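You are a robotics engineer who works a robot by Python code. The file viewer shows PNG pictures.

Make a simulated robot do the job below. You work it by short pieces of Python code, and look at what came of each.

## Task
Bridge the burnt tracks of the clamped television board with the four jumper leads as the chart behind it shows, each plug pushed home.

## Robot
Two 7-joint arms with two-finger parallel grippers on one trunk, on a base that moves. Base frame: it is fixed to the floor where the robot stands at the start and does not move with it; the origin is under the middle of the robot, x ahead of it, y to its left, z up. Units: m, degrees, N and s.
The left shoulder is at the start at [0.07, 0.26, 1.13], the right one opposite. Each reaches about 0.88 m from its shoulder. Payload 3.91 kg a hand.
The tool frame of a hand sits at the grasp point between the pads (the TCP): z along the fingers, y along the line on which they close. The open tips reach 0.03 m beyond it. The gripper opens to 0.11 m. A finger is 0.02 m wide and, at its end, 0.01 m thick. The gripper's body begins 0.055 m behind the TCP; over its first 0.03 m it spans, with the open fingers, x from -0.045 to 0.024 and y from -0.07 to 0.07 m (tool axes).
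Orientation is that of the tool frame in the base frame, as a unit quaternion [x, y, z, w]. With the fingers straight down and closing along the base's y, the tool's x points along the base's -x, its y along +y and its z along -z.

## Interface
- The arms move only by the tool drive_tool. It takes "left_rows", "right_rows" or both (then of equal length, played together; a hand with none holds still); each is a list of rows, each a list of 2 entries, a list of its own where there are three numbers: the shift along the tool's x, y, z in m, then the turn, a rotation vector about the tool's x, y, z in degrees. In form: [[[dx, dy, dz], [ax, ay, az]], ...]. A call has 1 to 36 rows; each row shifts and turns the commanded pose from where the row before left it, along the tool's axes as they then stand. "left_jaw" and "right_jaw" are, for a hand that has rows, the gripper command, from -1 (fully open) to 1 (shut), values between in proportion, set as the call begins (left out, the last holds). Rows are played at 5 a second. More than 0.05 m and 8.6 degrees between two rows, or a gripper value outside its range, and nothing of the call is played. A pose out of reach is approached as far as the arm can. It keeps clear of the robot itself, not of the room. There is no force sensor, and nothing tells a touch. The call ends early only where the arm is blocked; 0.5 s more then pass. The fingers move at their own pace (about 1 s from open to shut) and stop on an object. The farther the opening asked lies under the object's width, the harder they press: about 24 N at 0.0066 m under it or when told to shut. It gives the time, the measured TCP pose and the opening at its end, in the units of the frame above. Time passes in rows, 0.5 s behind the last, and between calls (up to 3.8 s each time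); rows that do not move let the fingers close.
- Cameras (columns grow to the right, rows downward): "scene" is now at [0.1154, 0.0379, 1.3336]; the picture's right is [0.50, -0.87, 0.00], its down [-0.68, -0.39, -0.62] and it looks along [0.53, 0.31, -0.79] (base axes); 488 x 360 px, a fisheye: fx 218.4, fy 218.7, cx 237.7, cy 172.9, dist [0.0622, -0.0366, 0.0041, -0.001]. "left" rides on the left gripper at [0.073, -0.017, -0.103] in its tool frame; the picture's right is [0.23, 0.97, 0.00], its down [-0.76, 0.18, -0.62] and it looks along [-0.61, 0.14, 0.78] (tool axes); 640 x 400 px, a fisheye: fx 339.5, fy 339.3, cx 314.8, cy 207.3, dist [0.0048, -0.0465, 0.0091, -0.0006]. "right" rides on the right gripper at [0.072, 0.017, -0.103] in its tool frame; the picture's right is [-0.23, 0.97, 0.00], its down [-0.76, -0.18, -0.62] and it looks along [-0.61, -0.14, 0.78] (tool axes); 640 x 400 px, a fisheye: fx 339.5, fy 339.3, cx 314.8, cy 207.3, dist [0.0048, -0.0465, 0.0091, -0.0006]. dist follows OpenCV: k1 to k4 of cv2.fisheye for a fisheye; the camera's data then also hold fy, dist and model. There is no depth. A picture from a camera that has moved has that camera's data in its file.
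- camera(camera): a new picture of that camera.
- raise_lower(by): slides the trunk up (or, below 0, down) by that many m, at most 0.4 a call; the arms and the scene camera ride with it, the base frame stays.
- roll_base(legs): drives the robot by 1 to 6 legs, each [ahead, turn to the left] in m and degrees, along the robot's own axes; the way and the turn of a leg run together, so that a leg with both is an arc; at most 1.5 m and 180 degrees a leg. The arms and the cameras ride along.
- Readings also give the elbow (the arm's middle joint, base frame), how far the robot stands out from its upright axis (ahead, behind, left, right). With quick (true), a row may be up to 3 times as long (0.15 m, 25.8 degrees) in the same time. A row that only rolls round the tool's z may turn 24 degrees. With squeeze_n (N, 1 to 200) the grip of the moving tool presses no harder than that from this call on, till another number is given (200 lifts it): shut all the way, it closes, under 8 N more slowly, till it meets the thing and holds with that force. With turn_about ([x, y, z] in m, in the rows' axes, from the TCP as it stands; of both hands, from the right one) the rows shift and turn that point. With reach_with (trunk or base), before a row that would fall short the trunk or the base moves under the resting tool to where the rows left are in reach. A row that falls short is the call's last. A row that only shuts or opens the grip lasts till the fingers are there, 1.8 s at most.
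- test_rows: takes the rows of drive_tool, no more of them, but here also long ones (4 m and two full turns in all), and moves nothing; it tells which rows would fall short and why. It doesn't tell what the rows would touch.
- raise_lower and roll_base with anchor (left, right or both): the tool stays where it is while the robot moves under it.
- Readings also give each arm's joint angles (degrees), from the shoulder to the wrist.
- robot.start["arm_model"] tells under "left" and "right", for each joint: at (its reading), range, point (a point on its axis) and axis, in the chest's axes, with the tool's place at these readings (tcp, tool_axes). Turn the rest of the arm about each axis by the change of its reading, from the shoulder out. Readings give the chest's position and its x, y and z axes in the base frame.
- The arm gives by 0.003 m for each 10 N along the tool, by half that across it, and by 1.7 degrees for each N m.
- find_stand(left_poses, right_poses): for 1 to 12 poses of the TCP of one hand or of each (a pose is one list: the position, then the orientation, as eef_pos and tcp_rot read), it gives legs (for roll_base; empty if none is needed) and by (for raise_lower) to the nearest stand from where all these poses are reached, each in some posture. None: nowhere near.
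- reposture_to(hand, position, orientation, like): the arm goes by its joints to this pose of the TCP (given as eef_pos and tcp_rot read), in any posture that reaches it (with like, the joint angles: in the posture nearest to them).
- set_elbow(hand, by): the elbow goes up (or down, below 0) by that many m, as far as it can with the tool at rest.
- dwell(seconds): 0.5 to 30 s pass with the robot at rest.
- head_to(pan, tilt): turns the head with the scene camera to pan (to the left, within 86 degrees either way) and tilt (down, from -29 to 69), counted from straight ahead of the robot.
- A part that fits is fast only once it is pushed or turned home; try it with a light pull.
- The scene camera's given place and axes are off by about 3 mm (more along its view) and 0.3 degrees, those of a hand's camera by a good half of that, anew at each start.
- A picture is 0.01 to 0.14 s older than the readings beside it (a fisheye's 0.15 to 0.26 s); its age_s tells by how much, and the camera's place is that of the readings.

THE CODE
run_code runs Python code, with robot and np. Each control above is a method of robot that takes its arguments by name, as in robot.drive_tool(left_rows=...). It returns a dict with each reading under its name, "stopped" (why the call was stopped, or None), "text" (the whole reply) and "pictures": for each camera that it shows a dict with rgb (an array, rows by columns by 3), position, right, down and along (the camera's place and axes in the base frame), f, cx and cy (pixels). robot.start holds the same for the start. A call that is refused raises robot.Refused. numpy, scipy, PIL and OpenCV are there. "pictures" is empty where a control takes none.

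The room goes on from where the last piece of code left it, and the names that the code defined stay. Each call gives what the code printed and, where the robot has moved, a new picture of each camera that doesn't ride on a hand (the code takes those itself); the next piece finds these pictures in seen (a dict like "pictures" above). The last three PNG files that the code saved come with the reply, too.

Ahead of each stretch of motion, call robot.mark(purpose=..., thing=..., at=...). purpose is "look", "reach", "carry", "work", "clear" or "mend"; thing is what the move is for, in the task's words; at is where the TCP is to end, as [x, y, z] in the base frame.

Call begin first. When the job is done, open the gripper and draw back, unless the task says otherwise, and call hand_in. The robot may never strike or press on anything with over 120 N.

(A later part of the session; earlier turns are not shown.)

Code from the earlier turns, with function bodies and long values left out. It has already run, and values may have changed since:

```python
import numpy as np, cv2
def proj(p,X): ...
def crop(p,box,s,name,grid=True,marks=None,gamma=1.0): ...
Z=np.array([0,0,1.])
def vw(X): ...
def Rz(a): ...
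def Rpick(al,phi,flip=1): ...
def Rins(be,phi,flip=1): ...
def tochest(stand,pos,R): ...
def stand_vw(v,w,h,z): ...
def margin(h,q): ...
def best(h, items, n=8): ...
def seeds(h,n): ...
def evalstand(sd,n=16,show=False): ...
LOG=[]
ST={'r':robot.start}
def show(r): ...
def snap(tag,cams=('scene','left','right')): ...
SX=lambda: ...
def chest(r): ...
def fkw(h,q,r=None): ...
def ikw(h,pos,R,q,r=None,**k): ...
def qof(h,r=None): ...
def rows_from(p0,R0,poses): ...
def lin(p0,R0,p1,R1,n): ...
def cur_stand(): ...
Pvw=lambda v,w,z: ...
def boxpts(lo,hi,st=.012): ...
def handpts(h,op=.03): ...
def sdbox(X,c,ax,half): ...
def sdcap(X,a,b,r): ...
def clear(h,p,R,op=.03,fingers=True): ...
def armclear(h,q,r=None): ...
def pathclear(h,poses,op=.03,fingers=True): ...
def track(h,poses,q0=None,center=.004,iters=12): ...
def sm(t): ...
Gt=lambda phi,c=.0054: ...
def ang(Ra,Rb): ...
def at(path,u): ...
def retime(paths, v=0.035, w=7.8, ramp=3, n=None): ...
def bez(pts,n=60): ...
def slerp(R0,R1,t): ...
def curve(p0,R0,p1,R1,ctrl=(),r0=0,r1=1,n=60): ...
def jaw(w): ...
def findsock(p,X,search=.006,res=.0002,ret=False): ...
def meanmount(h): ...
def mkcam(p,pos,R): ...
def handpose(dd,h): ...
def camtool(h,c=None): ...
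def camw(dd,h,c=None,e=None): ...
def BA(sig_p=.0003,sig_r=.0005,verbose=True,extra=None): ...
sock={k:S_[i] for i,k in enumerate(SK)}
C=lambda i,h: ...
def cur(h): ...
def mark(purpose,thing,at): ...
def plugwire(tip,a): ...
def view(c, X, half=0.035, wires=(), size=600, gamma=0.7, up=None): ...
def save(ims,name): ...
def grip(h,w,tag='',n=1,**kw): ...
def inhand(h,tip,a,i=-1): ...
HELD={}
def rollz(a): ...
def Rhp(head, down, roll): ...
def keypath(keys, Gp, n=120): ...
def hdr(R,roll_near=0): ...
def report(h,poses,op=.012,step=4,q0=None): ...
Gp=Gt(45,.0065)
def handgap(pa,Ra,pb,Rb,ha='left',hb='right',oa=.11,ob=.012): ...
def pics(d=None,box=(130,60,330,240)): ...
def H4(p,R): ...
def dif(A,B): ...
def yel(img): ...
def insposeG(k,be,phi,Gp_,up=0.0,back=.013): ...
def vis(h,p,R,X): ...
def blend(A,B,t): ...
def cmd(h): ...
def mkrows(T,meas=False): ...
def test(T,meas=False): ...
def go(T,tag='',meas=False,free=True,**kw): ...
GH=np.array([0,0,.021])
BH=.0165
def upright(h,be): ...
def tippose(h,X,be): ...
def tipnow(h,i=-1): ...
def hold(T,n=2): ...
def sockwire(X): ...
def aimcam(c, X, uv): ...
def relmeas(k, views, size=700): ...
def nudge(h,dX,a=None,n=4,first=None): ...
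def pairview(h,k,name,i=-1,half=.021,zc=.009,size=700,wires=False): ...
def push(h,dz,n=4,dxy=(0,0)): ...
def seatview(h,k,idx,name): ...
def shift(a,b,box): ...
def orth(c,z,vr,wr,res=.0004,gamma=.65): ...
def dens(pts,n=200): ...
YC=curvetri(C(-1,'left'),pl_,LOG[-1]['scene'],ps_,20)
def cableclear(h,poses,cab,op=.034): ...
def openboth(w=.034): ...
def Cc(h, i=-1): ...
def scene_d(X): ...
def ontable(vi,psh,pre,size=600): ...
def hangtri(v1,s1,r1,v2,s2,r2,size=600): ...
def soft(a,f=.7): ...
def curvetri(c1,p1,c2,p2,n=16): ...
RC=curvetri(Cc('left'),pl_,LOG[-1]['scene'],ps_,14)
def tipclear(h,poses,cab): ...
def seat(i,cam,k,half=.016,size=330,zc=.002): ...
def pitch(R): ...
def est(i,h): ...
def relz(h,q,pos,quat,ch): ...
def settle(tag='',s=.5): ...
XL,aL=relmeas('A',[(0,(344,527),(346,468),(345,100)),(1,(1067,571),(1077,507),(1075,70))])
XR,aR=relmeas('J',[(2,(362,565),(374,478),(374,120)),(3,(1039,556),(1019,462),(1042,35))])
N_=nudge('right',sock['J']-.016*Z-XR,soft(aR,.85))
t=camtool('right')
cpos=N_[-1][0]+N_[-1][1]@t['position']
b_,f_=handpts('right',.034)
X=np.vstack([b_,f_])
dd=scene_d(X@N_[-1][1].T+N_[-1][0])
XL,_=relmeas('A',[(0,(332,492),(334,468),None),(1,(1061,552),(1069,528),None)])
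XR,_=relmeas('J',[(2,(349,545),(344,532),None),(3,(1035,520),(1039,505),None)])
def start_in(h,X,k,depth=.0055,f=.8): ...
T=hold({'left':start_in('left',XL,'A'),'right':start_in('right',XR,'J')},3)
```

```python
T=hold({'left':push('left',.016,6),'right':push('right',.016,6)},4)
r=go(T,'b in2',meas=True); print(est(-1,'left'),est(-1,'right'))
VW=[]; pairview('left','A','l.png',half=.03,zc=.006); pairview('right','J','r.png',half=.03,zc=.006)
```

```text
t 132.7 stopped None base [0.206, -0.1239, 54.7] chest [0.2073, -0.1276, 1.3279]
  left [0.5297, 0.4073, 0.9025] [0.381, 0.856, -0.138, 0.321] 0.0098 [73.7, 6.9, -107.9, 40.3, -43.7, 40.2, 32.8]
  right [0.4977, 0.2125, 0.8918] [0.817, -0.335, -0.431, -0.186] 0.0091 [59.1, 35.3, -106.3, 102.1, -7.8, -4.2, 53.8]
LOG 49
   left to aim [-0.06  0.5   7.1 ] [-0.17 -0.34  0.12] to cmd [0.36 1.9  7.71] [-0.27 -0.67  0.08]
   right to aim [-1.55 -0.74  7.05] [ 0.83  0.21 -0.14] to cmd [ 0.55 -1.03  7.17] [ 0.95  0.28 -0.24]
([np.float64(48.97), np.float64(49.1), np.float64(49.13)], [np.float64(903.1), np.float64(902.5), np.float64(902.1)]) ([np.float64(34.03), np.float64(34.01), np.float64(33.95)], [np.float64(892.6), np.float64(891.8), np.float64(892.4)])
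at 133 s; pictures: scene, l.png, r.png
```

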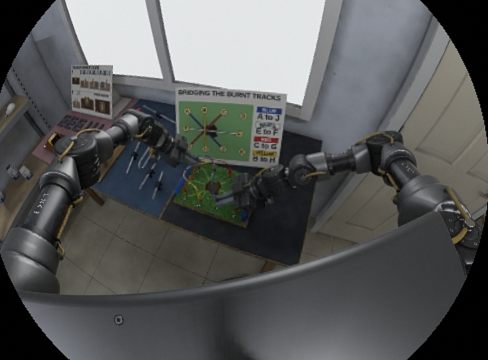

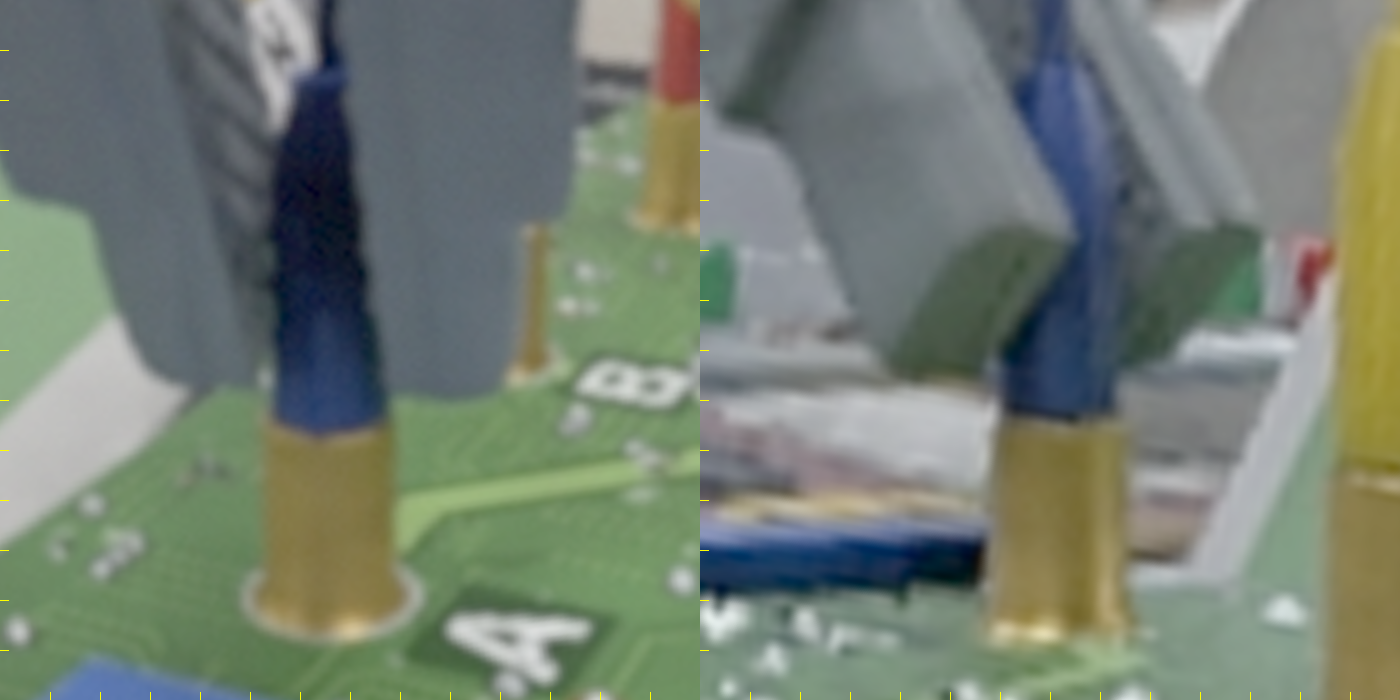

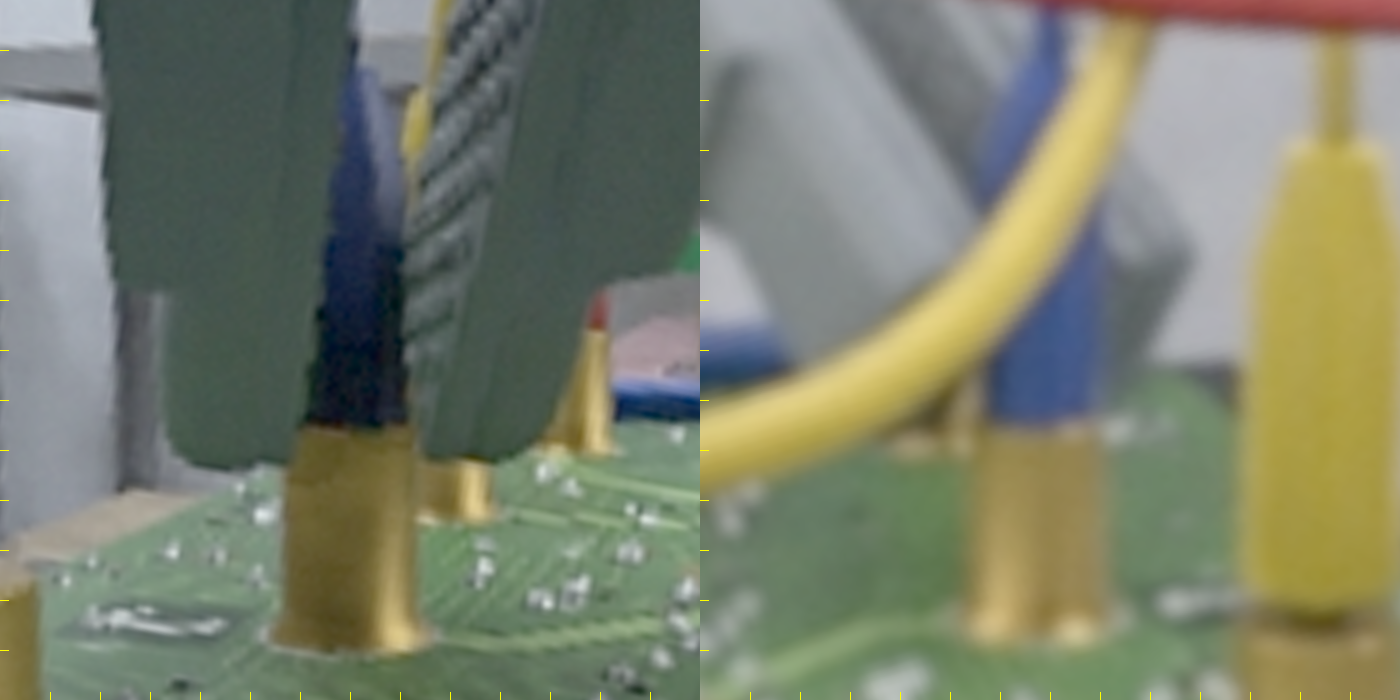

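```python
T=hold({'left':push('left',-.0097,4),'right':push('right',-.0095,4)},5)
r=go(T,'b pull',meas=True); print(est(-1,'left'),est(-1,'right'))
VW=[]; pairview('left','A','l.png',half=.03,zc=.006); pairview('right','J','r.png',half=.03,zc=.006)
save([view(C(-1,'right'),sock[k]+.006*Z,.03,size=900,gamma=.55)[:,290:610] for k in 'ABCG'],'s.png')
```

```text
t 134.6 stopped None base [0.2059, -0.1239, 54.7] chest [0.2085, -0.1242, 1.3268]
  left [0.5305, 0.4073, 0.9024] [0.38, 0.858, -0.139, 0.315] 0.0098 [74.1, 7.5, -107.0, 42.4, -44.6, 38.4, 33.2]
  right [0.4977, 0.2134, 0.8927] [0.823, -0.335, -0.425, -0.174] 0.0091 [60.0, 35.2, -106.3, 102.9, -9.5, -5.0, 55.0]
LOG 50
   left to aim [ 0.65 -2.39 -9.93] [ 0.24  0.66 -0.07] to cmd [ 0.89 -0.45 -2.22] [-0.03 -0.02  0.01]
   right to aim [ 0.49  1.28 -8.36] [-1.35 -0.36  0.4 ] to cmd [ 1.09  0.09 -1.19] [-0.4  -0.08  0.16]
([np.float64(49.59), np.float64(49.7), np.float64(49.64)], [np.float64(902.9), np.float64(902.4), np.float64(902.4)]) ([np.float64(35.24), np.float64(35.34), np.float64(35.18)], [np.float64(893.7), np.float64(892.7), np.float64(892.5)])
at 135 s; pictures: scene, l.png, r.png, s.png
```

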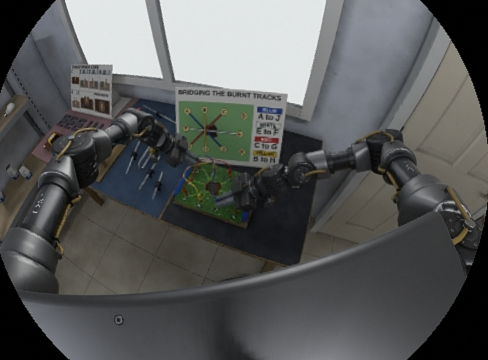

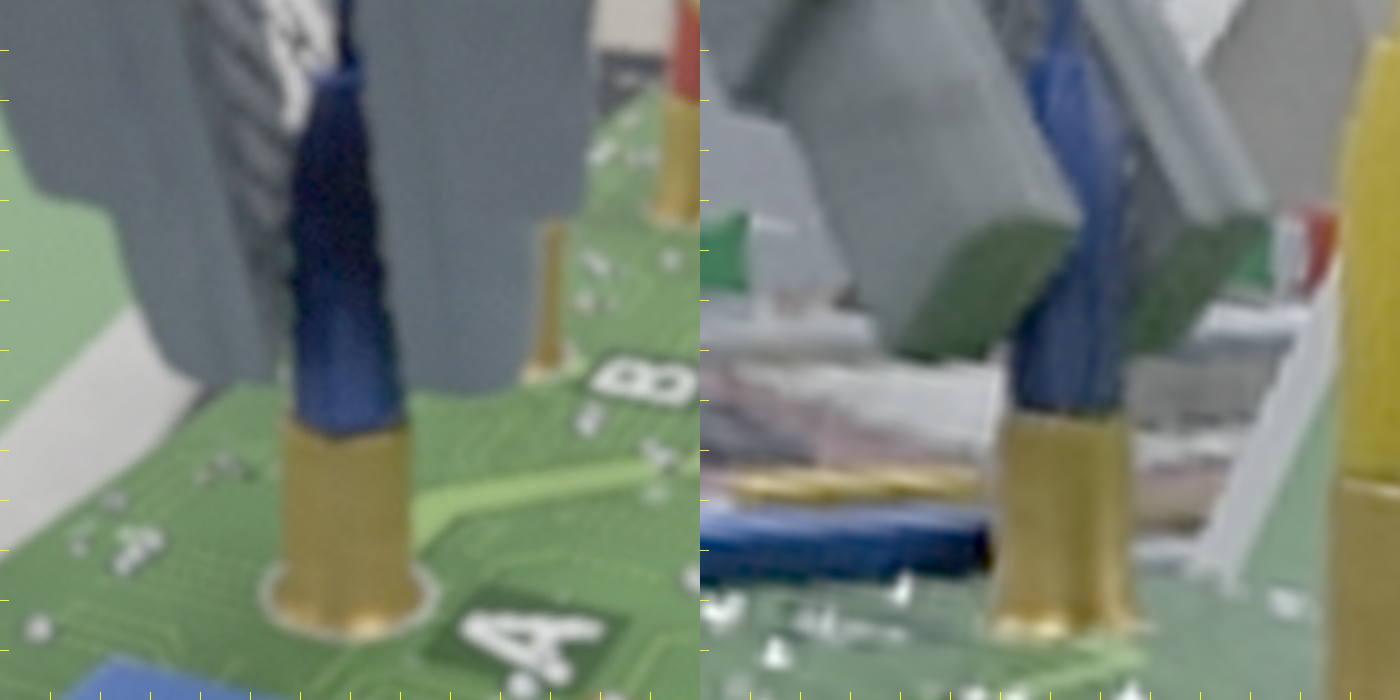

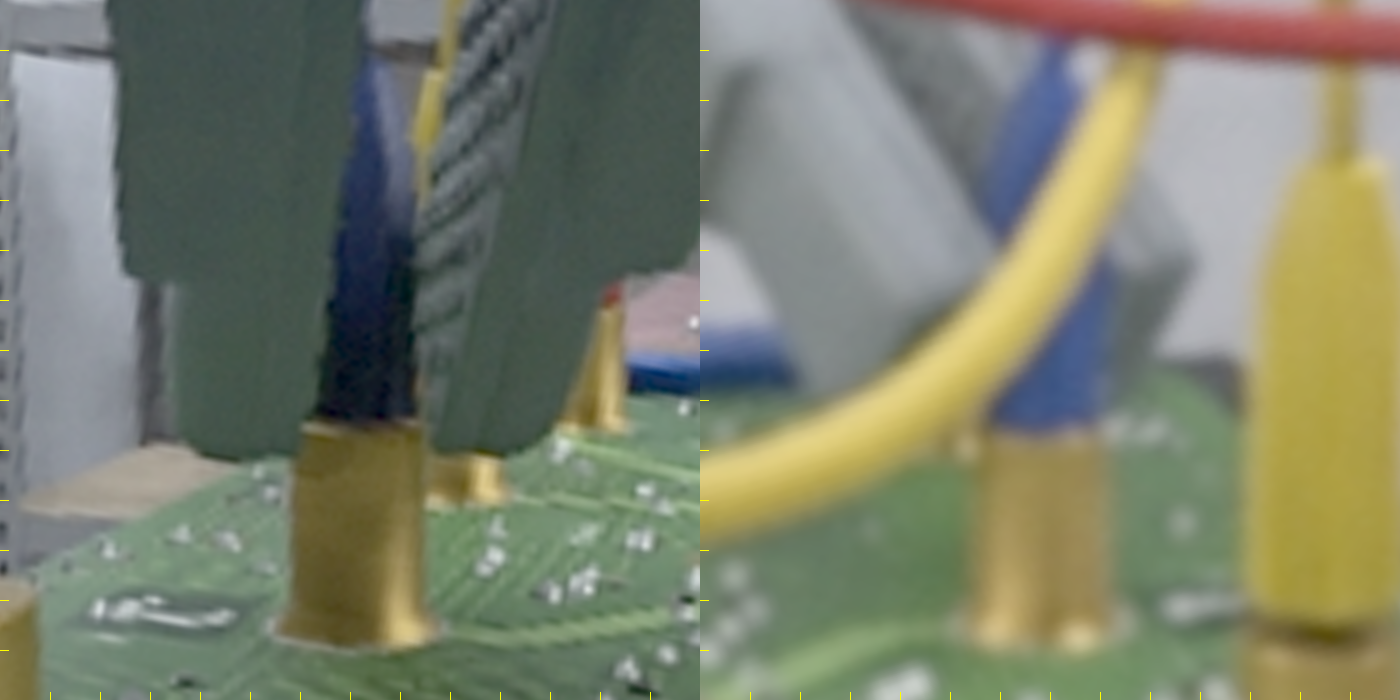

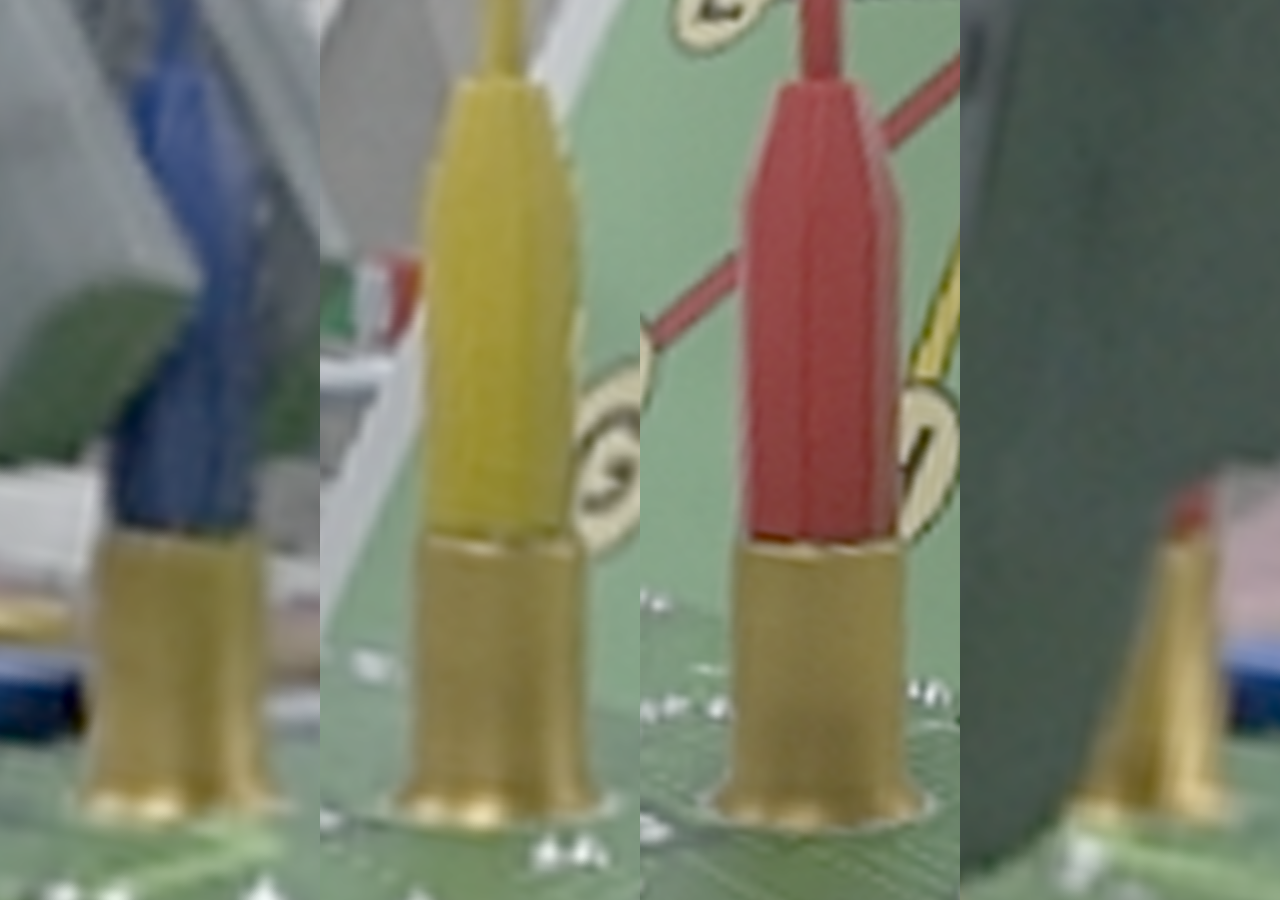

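```python
d=LOG[-1]; pics(d,box=(120,40,360,260))
print(ST['r']['text'][:1500])
print({k:(np.round(v[0],4),np.round(v[1],3)) for k,v in HELD.items()}, GH, BH, Gp)
```

```text
clock: 134.6
left_eef_pos: [0.5305, 0.4073, 0.9024]
left_tcp_rot: [0.38, 0.858, -0.139, 0.315]
left_gripper_width: 0.0098
left_joint angles: [74.1, 7.5, -107.0, 42.4, -44.6, 38.4, 33.2]
left_elbow: [0.2258, 0.3881, 1.2159]
right_eef_pos: [0.4977, 0.2134, 0.8927]
right_tcp_rot: [0.823, -0.335, -0.425, -0.174]
right_gripper_width: 0.0091
right_joint angles: [60.0, 35.2, -106.3, 102.9, -9.5, -5.0, 55.0]
right_elbow: [0.7794, -0.1035, 1.1553]
left joints allow a turn about the tool's z of: [250.0, -170.0]
right joints allow a turn about the tool's z of: [130.0, -240.0]
trunk travel left (down, up): [-0.838, 0.102]
robot x, y, heading: [0.2059, -0.1239, 54.7]
stands out: [0.705, 0.284, 0.359, 0.529]
chest position: [0.2085, -0.1242, 1.3268]
chest axes: [[0.5779, 0.8161, -0.0012], [-0.8161, 0.5779, 0.0003], [0.0009, 0.0008, 1.0]]
head pan, tilt: [-12.0, 56.1]
{'right': (array([0.0149, 0.    , 0.0436]), array([0.766, 0.   , 0.642])), 'left': (array([0.0193, 0.    , 0.043 ]), array([0.654, 0.   , 0.756]))} [0.    0.    0.021] 0.0165 [-0.00540381  0.          0.02540381]
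at 135 s; pictures: r.png, l.png, s.png
```

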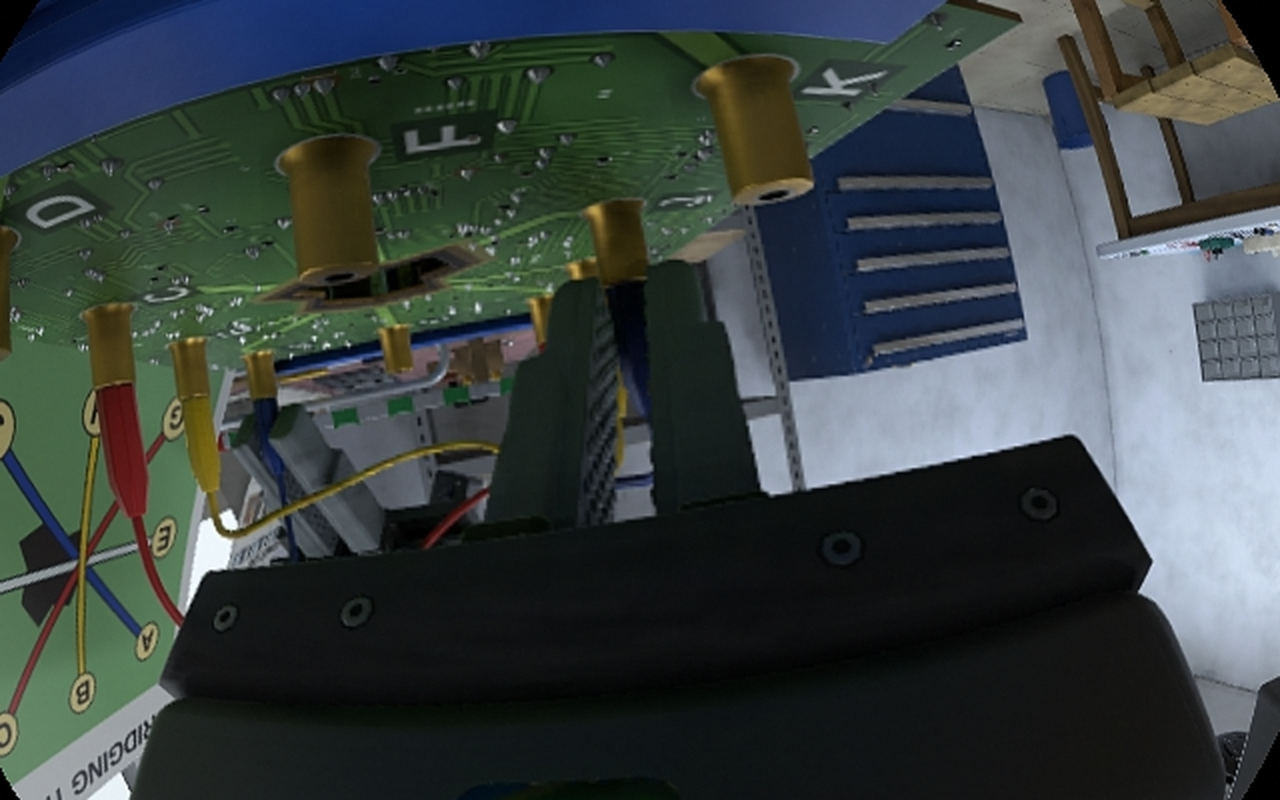

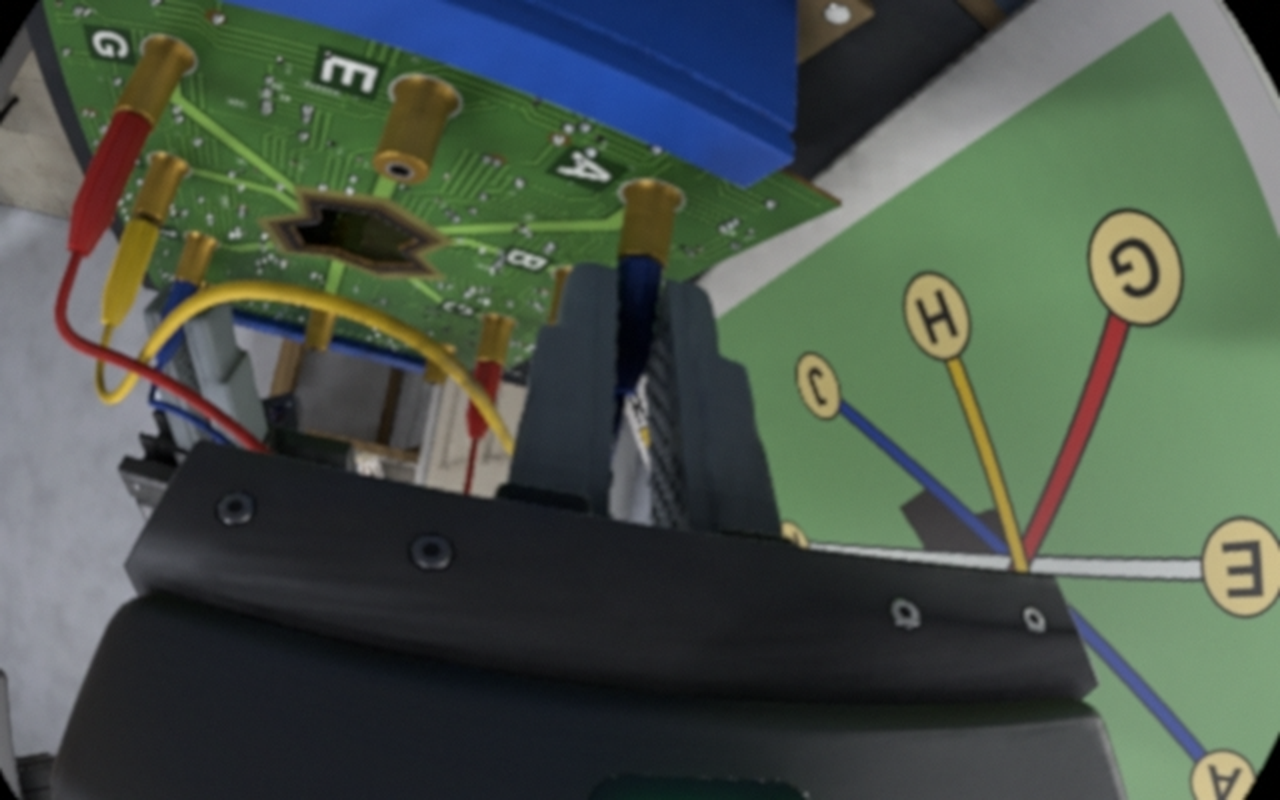

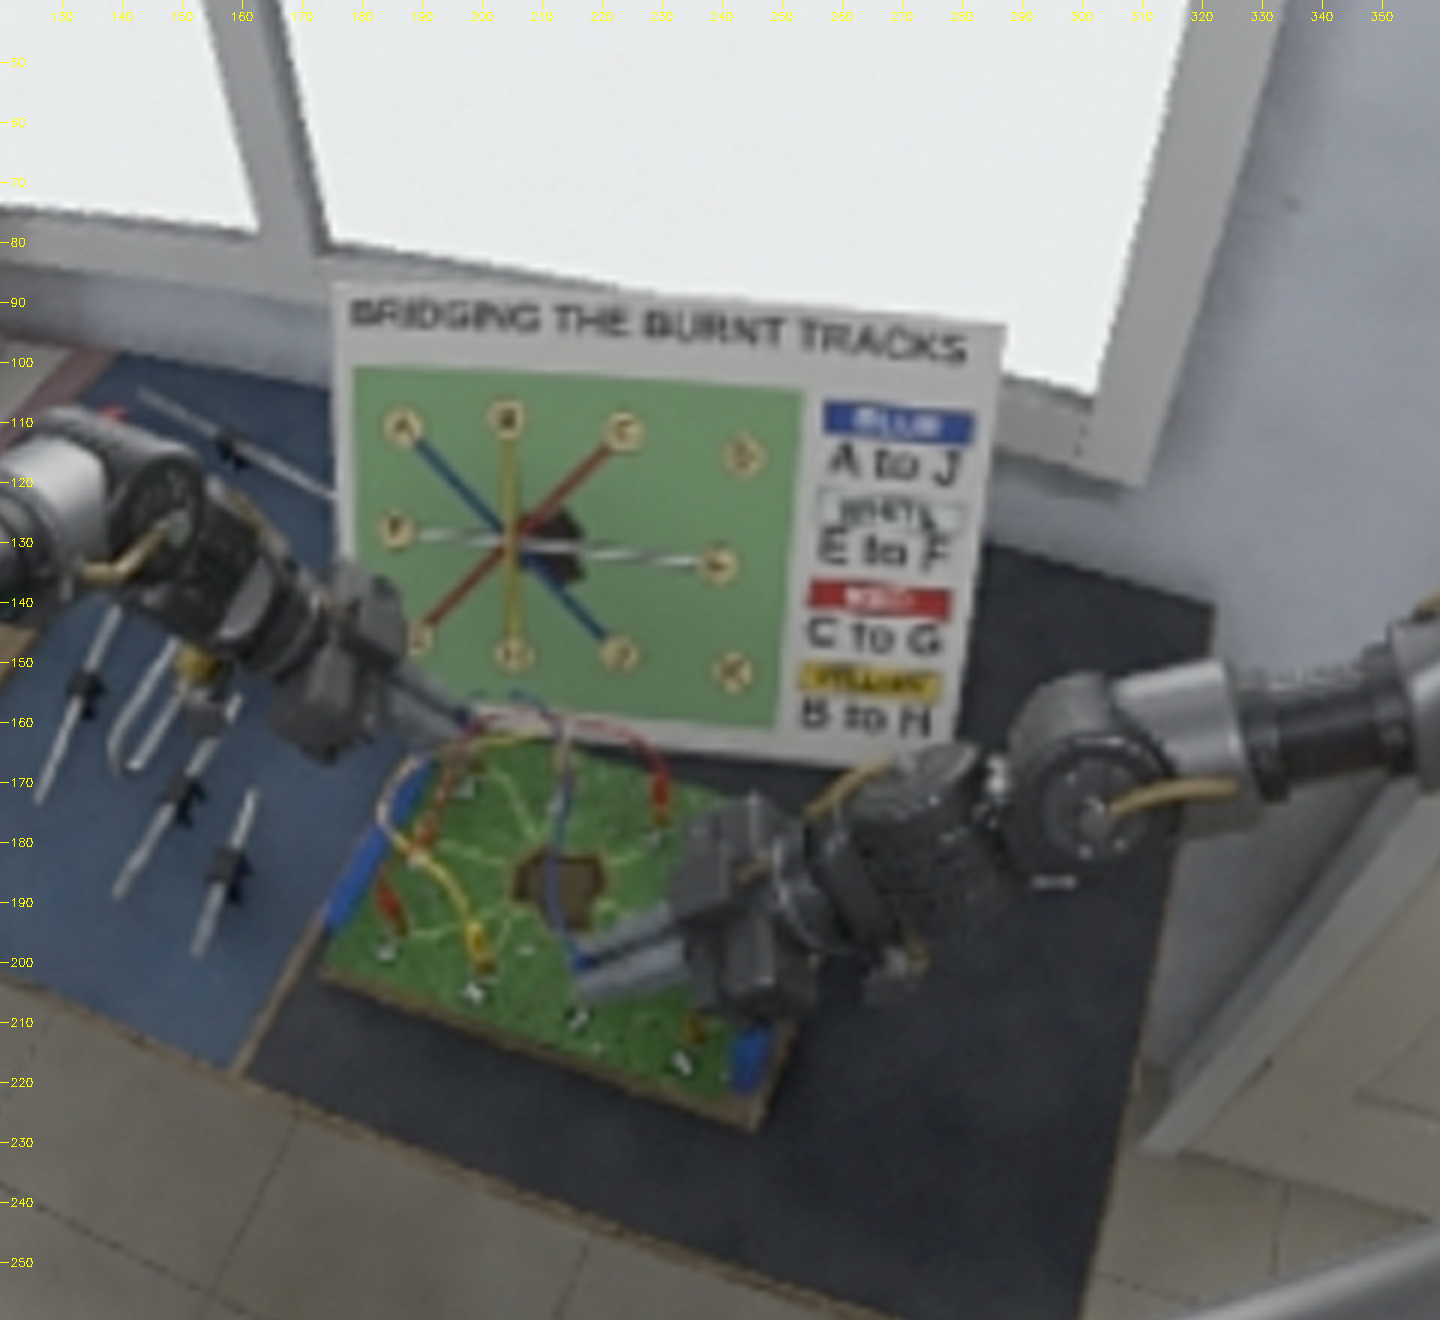

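```python
for i,d in enumerate(LOG):
    r=d['r']
    try:
        print(i,d['tag'],r['clock'],'L',est(i,'left'),r['left_gripper_width'],'R',est(i,'right'),r['right_gripper_width'])
    except Exception as e: print(i,d['tag'],e)
VW=[]
save([view(C(50,'right'),sock[k]+.004*Z,.016,size=460,gamma=.55) for k in 'CBA'],'a.png')
save([view(C(50,'left'),sock[k]+.004*Z,.016,size=460,gamma=.55) for k in 'GHJ'],'b.png')
```

```text
037.2), np.float64(1037.1), np.float64(1037.3)]) 0.0339
22 r lifted 73.7 L ([np.float64(62.17), np.float64(62.27), np.float64(62.22)], [np.float64(1270.1), np.float64(1268.8), np.float64(1269.6)]) 0.009 R ([np.float64(50.17), np.float64(50.27), np.float64(50.17)], [np.float64(1037.0), np.float64(1036.8), np.float64(1037.8)]) 0.0339
23 r hang 73.7 L ([np.float64(62.14), np.float64(62.27), np.float64(62.22)], [np.float64(1270.0), np.float64(1268.8), np.float64(1269.6)]) 0.009 R ([np.float64(50.17), np.float64(50.27), np.float64(50.17)], [np.float64(1037.0), np.float64(1036.8), np.float64(1037.8)]) 0.0339
24 r2 pre 77.7 L ([np.float64(62.25), np.float64(62.28), np.float64(62.3)], [np.float64(1269.2), np.float64(1269.2), np.float64(1269.7)]) 0.0089 R ([np.float64(50.19), np.float64(50.03), np.float64(50.13)], [np.float64(1037.8), np.float64(1039.0), np.float64(1039.3)]) 0.045
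25 r2 pre b 77.7 L ([np.float64(62.25), np.float64(62.28), np.float64(62.3)], [np.float64(1269.2), np.float64(1269.2), np.float64(1269.7)]) 0.0089 R ([np.float64(50.19), np.float64(50.03), np.float64(50.13)], [np.float64(1037.8), np.float64(1039.0), np.float64(1039.3)]) 0.045
26 r2 at 79.4 L ([np.float64(62.24), np.float64(62.28), np.float64(62.23)], [np.float64(1269.1), np.float64(1269.2), np.float64(1269.5)]) 0.0089 R ([np.float64(50.19), np.float64(50.29), np.float64(50.15)], [np.float64(1050.9), np.float64(1050.6), np.float64(1051.4)]) 0.045
27 r2 closed 80.6 L ([np.float64(62.23), np.float64(62.28), np.float64(62.22)], [np.float64(1269.2), np.float64(1269.2), np.float64(1269.5)]) 0.0089 R ([np.float64(50.21), np.float64(50.29), np.float64(50.14)], [np.float64(1051.3), np.float64(1051.0), np.float64(1051.9)]) 0.0096
28 r hover 85.1 L ([np.float64(44.99), np.float64(45.19), np.float64(44.98)], [np.float64(919.9), np.float64(920.4), np.float64(919.3)]) 0.0089 R ([np.float64(51.71), np.float64(51.67), np.float64(51.69)], [np.float64(924.9), np.float64(926.4), np.float64(925.3)]) 0.0096
29 r low 86.4 L ([np.float64(44.44), np.float64(44.55), np.float64(44.43)], [np.float64(914.5), np.float64(914.8), np.float64(914.1)]) 0.0089 R ([np.float64(51.19), np.float64(51.28), np.float64(51.34)], [np.float64(916.6), np.float64(917.1), np.float64(915.8)]) 0.0096
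30 r low2 87.7 L ([np.float64(44.35), np.float64(44.4), np.float64(44.44)], [np.float64(908.8), np.float64(908.8), np.float64(907.5)]) 0.0089 R ([np.float64(51.27), np.float64(51.28), np.float64(51.23)], [np.float64(916.4), np.float64(915.4), np.float64(915.7)]) 0.0096
31 r in1 89.2 L ([np.float64(44.13), np.float64(44.03), np.float64(44.03)], [np.float64(905.1), np.float64(903.3), np.float64(905.7)]) 0.0089 R ([np.float64(51.19), np.float64(51.23), np.float64(51.17)], [np.float64(912.6), np.float64(910.6), np.float64(912.0)]) 0.0096
32 r in2 90.9 L ([np.float64(43.72), np.float64(43.78), np.float64(43.68)], [np.float64(898.7), np.float64(897.1), np.float64(897.0)]) 0.0089 R ([np.float64(50.81), np.float64(50.82), np.float64(50.85)], [np.float64(903.2), np.float64(900.6), np.float64(901.7)]) 0.0096
33 r pull 92.2 L ([np.float64(44.55), np.float64(44.66), np.float64(44.55)], [np.float64(898.6), np.float64(897.5), np.float64(896.9)]) 0.0089 R ([np.float64(51.55), np.float64(51.44), np.float64(51.62)], [np.float64(900.8), np.float64(900.7), np.float64(900.2)]) 0.0096
34 b pre 98.1 L ([np.float64(49.84), np.float64(49.82), np.float64(49.87)], [np.float64(1087.5), np.float64(1086.3), np.float64(1086.3)]) 0.045 R ([np.float64(50.0), np.float64(49.97), np.float64(50.02)], [np.float64(894.8), np.float64(895.3), np.float64(894.8)]) 0.0336
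35 b at 99.7 L ([np.float64(49.85), np.float64(49.78), np.float64(49.88)], [np.float64(1087.8), np.float64(1086.6), np.float64(1086.6)]) 0.045 R ([np.float64(50.08), np.float64(50.1), np.float64(50.04)], [np.float64(831.1), np.float64(831.5), np.float64(831.3)]) 0.0336
36 b closed 100.7 L ([np.float64(49.84), np.float64(49.82), np.float64(49.87)], [np.float64(1087.7), np.float64(1086.5), np.float64(1086.5)]) 0.045 R ([np.float64(50.06), np.float64(50.01), np.float64(50.07)], [np.float64(831.0), np.float64(831.4), np.float64(831.8)]) 0.0092
37 b up 104.5 L ([np.float64(49.85), np.float64(49.82), np.float64(49.97)], [np.float64(1087.5), np.float64(1086.3), np.float64(1086.5)]) 0.045 R ([np.float64(54.95), np.float64(54.79), np.float64(54.89)], [np.float64(1174.3), np.float64(1173.4), np.float64(1173.7)]) 0.0091
38 b over 112.6 L ([np.float64(49.84), np.float64(49.82), np.float64(49.9)], [np.float64(1087.6), np.float64(1086.6), np.float64(1086.3)]) 0.045 R ([np.float64(57.99), np.float64(57.92), np.float64(58.02)], [np.float64(1293.3), np.float64(1293.3), np.float64(1293.0)]) 0.0091
39 b hang 115.5 L ([np.float64(49.84), np.float64(49.82), np.float64(49.9)], [np.float64(1087.7), np.float64(1086.4), np.float64(1086.2)]) 0.045 R ([np.float64(57.97), np.float64(57.98), np.float64(58.03)], [np.float64(1293.4), np.float64(1293.3), np.float64(1292.9)]) 0.0091
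40 b hang2 115.5 L ([np.float64(49.84), np.float64(49.82), np.float64(49.9)], [np.float64(1087.7), np.float64(1086.4), np.float64(1086.2)]) 0.045 R ([np.float64(57.97), np.float64(57.98), np.float64(58.03)], [np.float64(1293.4), np.float64(1293.3), np.float64(1292.9)]) 0.0091
41 b2 pre 119.2 L ([np.float64(50.19), np.float64(50.11), np.float64(50.28)], [np.float64(1070.2), np.float64(1067.6), np.float64(1068.3)]) 0.045 R ([np.float64(58.02), np.float64(57.98), np.float64(57.99)], [np.float64(1292.0), np.float64(1294.0), np.float64(1292.6)]) 0.0091
42 b2 pre b 119.2 L ([np.float64(50.19), np.float64(50.11), np.float64(50.28)], [np.float64(1070.2), np.float64(1067.6), np.float64(1068.3)]) 0.045 R ([np.float64(58.02), np.float64(57.98), np.float64(57.99)], [np.float64(1292.0), np.float64(1294.0), np.float64(1292.6)]) 0.0091
43 b2 at 120.8 L ([np.float64(50.12), np.float64(50.12), np.float64(50.2)], [np.float64(1073.6), np.float64(1073.2), np.float64(1073.6)]) 0.045 R ([np.float64(58.01), np.float64(57.98), np.float64(58.0)], [np.float64(1292.0), np.float64(1294.0), np.float64(1293.4)]) 0.0091
44 b2 closed 121.8 L ([np.float64(50.22), np.float64(50.12), np.float64(50.18)], [np.float64(1074.1), np.float64(1073.0), np.float64(1073.6)]) 0.0099 R ([np.float64(58.0), np.float64(57.98), np.float64(57.96)], [np.float64(1291.9), np.float64(1294.0), np.float64(1294.1)]) 0.0091
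45 b hover 126.5 L ([np.float64(49.36), np.float64(49.41), np.float64(49.36)], [np.float64(923.6), np.float64(923.3), np.float64(923.5)]) 0.0098 R ([np.float64(40.03), np.float64(40.05), np.float64(40.04)], [np.float64(918.2), np.float64(918.8), np.float64(918.5)]) 0.0091
46 b hover2 127.0 L ([np.float64(49.36), np.float64(49.41), np.float64(49.36)], [np.float64(923.7), np.float64(923.3), np.float64(923.4)]) 0.0098 R ([np.float64(40.03), np.float64(40.05), np.float64(40.04)], [np.float64(918.3), np.float64(918.9), np.float64(918.4)]) 0.0091
47 b low 128.9 L ([np.float64(49.26), np.float64(49.41), np.float64(49.38)], [np.float64(919.7), np.float64(917.5), np.float64(918.6)]) 0.0098 R ([np.float64(34.84), np.float64(34.85), np.float64(34.91)], [np.float64(907.4), np.float64(907.5), np.float64(907.4)]) 0.0091
48 b in1 130.6 L ([np.float64(49.32), np.float64(49.29), np.float64(49.3)], [np.float64(912.0), np.float64(912.8), np.float64(912.4)]) 0.0098 R ([np.float64(34.76), np.float64(34.66), np.float64(34.76)], [np.float64(901.5), np.float64(901.8), np.float64(902.4)]) 0.0091
49 b in2 132.7 L ([np.float64(48.97), np.float64(49.1), np.float64(49.13)], [np.float64(903.1), np.float64(902.5), np.float64(902.1)]) 0.0098 R ([np.float64(34.03), np.float64(34.01), np.float64(33.95)], [np.float64(892.6), np.float64(891.8), np.float64(892.4)]) 0.0091
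50 b pull 134.6 L ([np.float64(49.59), np.float64(49.7), np.float64(49.64)], [np.float64(902.9), np.float64(902.4), np.float64(902.4)]) 0.0098 R ([np.float64(35.24), np.float64(35.34), np.float64(35.18)], [np.float64(893.7), np.float64(892.7), np.float64(892.5)]) 0.0091
at 135 s; pictures: a.png, b.png
```

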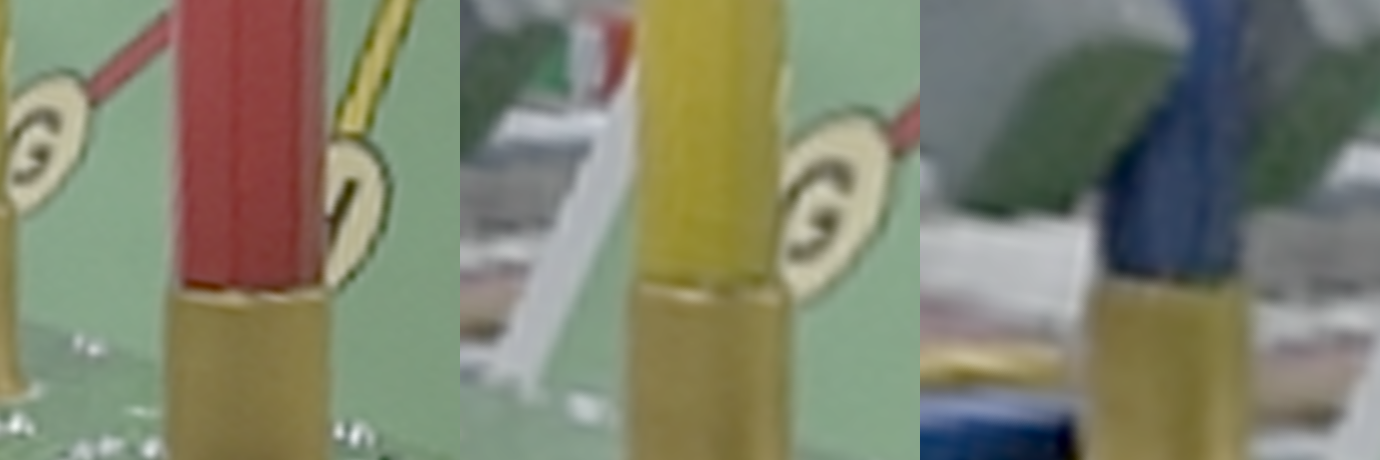

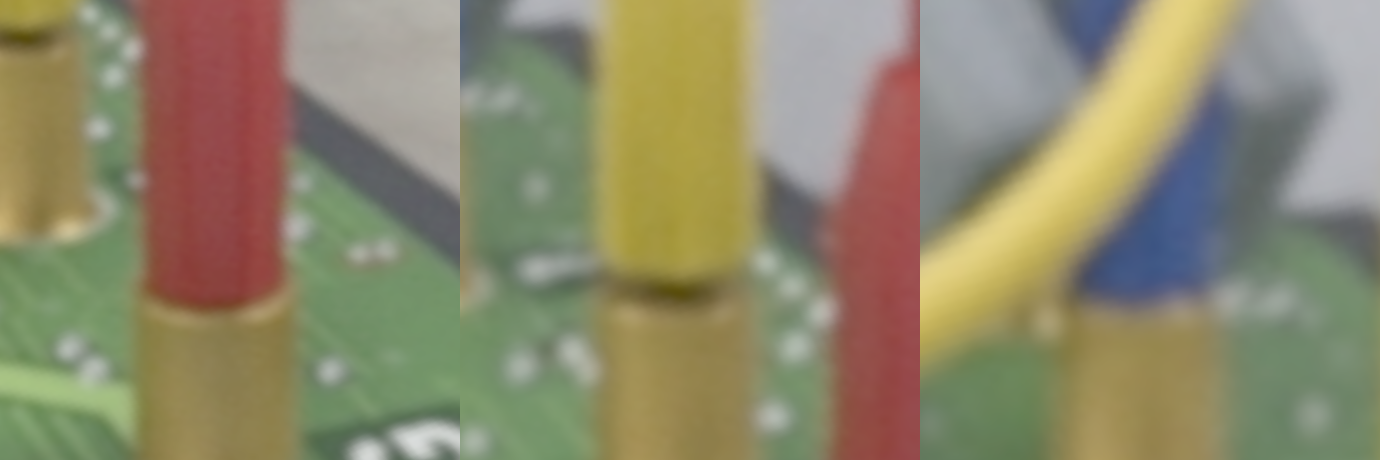

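```python
def est2(i,h):
    a,b=est(i,h); return 'p %.2f (%.2f %.2f %.2f) z %.1f (%.1f %.1f %.1f)'%(np.mean(a),*a,np.mean(b),*b)
for i,d in enumerate(LOG):
    if 8<=i<=21 or 28<=i<=33 or i>=46:
        print(i,d['tag'],d['r']['clock'],'L',est2(i,'left'),d['r']['left_gripper_width'],'| R',est2(i,'right'),d['r']['right_gripper_width'])
```

```text
8 y hang2 39.1 L p 54.90 (54.89 54.85 54.96) z 1049.8 (1051.2 1049.4 1048.8) 0.11 | R p 65.02 (65.03 65.04 64.99) z 1220.8 (1220.3 1221.6 1220.6) 0.009
9 y2 at 41.6 L p 50.00 (49.98 50.01 50.00) z 1006.8 (1006.4 1007.2 1006.8) 0.0451 | R p 64.99 (64.93 65.04 65.01) z 1221.8 (1221.9 1221.7 1221.9) 0.009
10 y2 closed 42.6 L p 50.00 (49.98 50.01 50.01) z 1007.3 (1007.8 1007.1 1007.0) 0.0095 | R p 64.99 (64.92 65.04 65.00) z 1221.9 (1222.0 1221.7 1222.0) 0.009
11 y hover 46.7 L p 49.97 (49.98 50.01 49.93) z 929.8 (929.3 929.5 930.6) 0.0095 | R p 45.18 (45.20 45.18 45.16) z 922.8 (921.5 923.3 923.5) 0.009
12 y hover2 46.7 L p 49.97 (49.98 50.01 49.93) z 929.8 (929.3 929.5 930.6) 0.0095 | R p 45.18 (45.20 45.18 45.16) z 922.8 (921.5 923.3 923.5) 0.009
13 y low 48.0 L p 50.88 (50.90 50.83 50.92) z 922.2 (922.4 922.0 922.2) 0.0095 | R p 43.37 (43.34 43.41 43.35) z 912.9 (912.4 912.9 913.5) 0.009
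14 y low2 49.2 L p 50.86 (50.77 50.83 50.97) z 918.3 (919.0 918.7 917.3) 0.0095 | R p 43.40 (43.39 43.43 43.39) z 911.0 (911.0 911.7 910.4) 0.009
15 y in1 50.7 L p 50.91 (50.89 50.90 50.94) z 914.1 (914.6 914.1 913.5) 0.0095 | R p 43.31 (43.34 43.27 43.31) z 905.4 (905.0 906.5 904.8) 0.009
16 y in2 52.2 L p 50.62 (50.63 50.64 50.59) z 904.2 (905.0 903.3 904.3) 0.0095 | R p 42.74 (42.73 42.80 42.69) z 897.1 (897.0 896.5 897.9) 0.009
17 y in3 53.3 L p 50.61 (50.57 50.66 50.60) z 903.8 (904.8 903.1 903.4) 0.0095 | R p 42.74 (42.71 42.80 42.70) z 895.5 (895.4 895.3 895.8) 0.009
18 y pull 55.3 L p 51.03 (50.93 51.07 51.08) z 906.1 (907.2 904.8 906.2) 0.0095 | R p 43.53 (43.49 43.53 43.57) z 895.8 (895.4 895.7 896.2) 0.009
19 r pre 63.6 L p 45.21 (45.21 45.13 45.28) z 895.4 (895.1 895.3 895.9) 0.0347 | R p 50.20 (50.17 50.27 50.17) z 1037.3 (1037.1 1037.0 1037.8) 0.0339
20 r at 65.3 L p 45.00 (44.97 44.95 45.07) z 830.7 (831.0 830.5 830.6) 0.0347 | R p 50.20 (50.17 50.27 50.16) z 1037.3 (1037.0 1037.0 1037.8) 0.0339
21 r closed 66.3 L p 44.98 (44.95 45.01 44.98) z 830.6 (831.0 830.5 830.2) 0.0089 | R p 50.20 (50.17 50.27 50.17) z 1037.2 (1037.2 1037.1 1037.3) 0.0339
28 r hover 85.1 L p 45.05 (44.99 45.19 44.98) z 919.9 (919.9 920.4 919.3) 0.0089 | R p 51.69 (51.71 51.67 51.69) z 925.5 (924.9 926.4 925.3) 0.0096
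29 r low 86.4 L p 44.47 (44.44 44.55 44.43) z 914.5 (914.5 914.8 914.1) 0.0089 | R p 51.27 (51.19 51.28 51.34) z 916.5 (916.6 917.1 915.8) 0.0096
30 r low2 87.7 L p 44.40 (44.35 44.40 44.44) z 908.4 (908.8 908.8 907.5) 0.0089 | R p 51.26 (51.27 51.28 51.23) z 915.8 (916.4 915.4 915.7) 0.0096
31 r in1 89.2 L p 44.06 (44.13 44.03 44.03) z 904.7 (905.1 903.3 905.7) 0.0089 | R p 51.20 (51.19 51.23 51.17) z 911.7 (912.6 910.6 912.0) 0.0096
32 r in2 90.9 L p 43.73 (43.72 43.78 43.68) z 897.6 (898.7 897.1 897.0) 0.0089 | R p 50.83 (50.81 50.82 50.85) z 901.8 (903.2 900.6 901.7) 0.0096
33 r pull 92.2 L p 44.59 (44.55 44.66 44.55) z 897.7 (898.6 897.5 896.9) 0.0089 | R p 51.54 (51.55 51.44 51.62) z 900.6 (900.8 900.7 900.2) 0.0096
46 b hover2 127.0 L p 49.38 (49.36 49.41 49.36) z 923.5 (923.7 923.3 923.4) 0.0098 | R p 40.04 (40.03 40.05 40.04) z 918.5 (918.3 918.9 918.4) 0.0091
47 b low 128.9 L p 49.35 (49.26 49.41 49.38) z 918.6 (919.7 917.5 918.6) 0.0098 | R p 34.87 (34.84 34.85 34.91) z 907.4 (907.4 907.5 907.4) 0.0091
48 b in1 130.6 L p 49.30 (49.32 49.29 49.30) z 912.4 (912.0 912.8 912.4) 0.0098 | R p 34.73 (34.76 34.66 34.76) z 901.9 (901.5 901.8 902.4) 0.0091
49 b in2 132.7 L p 49.07 (48.97 49.10 49.13) z 902.6 (903.1 902.5 902.1) 0.0098 | R p 34.00 (34.03 34.01 33.95) z 892.3 (892.6 891.8 892.4) 0.0091
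50 b pull 134.6 L p 49.64 (49.59 49.70 49.64) z 902.6 (902.9 902.4 902.4) 0.0098 | R p 35.25 (35.24 35.34 35.18) z 893.0 (893.7 892.7 892.5) 0.0091
at 135 s; pictures: none, as the robot has not moved
```

```python
d=LOG[50]
print('YC',np.c_[[vw(x) for x in YC]].round(3).tolist(),YC[:,2].round(3))
print('RC',np.c_[[vw(x) for x in RC]].round(3).tolist(),RC[:,2].round(3))
crop(d['scene'],(175,148,245,212),16,'s.png',gamma=.7,marks=np.vstack([proj(d['scene'],YC),proj(d['scene'],RC)]))
crop(d['left'],(20,100,280,260),5,'l.png',gamma=.6,marks=np.vstack([proj(C(50,'left'),YC),proj(C(50,'left'),RC)]))
crop(d['right'],(20,150,340,330),4,'r.png',gamma=.6,marks=np.vstack([proj(C(50,'right'),YC),proj(C(50,'right'),RC)]))
```

```text
YC [[0.525, 0.094], [0.525, 0.096], [0.527, 0.099], [0.53, 0.104], [0.535, 0.111], [0.54, 0.119], [0.544, 0.126], [0.548, 0.133], [0.55, 0.14], [0.553, 0.148], [0.556, 0.156], [0.561, 0.164], [0.568, 0.172], [0.582, 0.18], [0.609, 0.172], [0.62, 0.157], [0.625, 0.143], [0.632, 0.128], [0.652, 0.108], [0.657, 0.101]] [0.906 0.915 0.923 0.927 0.929 0.928 0.927 0.926 0.924 0.923 0.921 0.919
 0.918 0.919 0.921 0.92  0.92  0.92  0.919 0.904]
RC [[0.531, 0.156], [0.538, 0.149], [0.549, 0.142], [0.56, 0.137], [0.569, 0.133], [0.578, 0.131], [0.587, 0.128], [0.595, 0.124], [0.603, 0.119], [0.61, 0.113], [0.622, 0.098], [0.649, 0.049], [0.656, 0.041], [0.656, 0.037]] [0.911 0.917 0.919 0.922 0.927 0.935 0.942 0.95  0.958 0.965 0.97  0.949
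 0.925 0.902]
at 135 s; pictures: s.png, l.png, r.png
```

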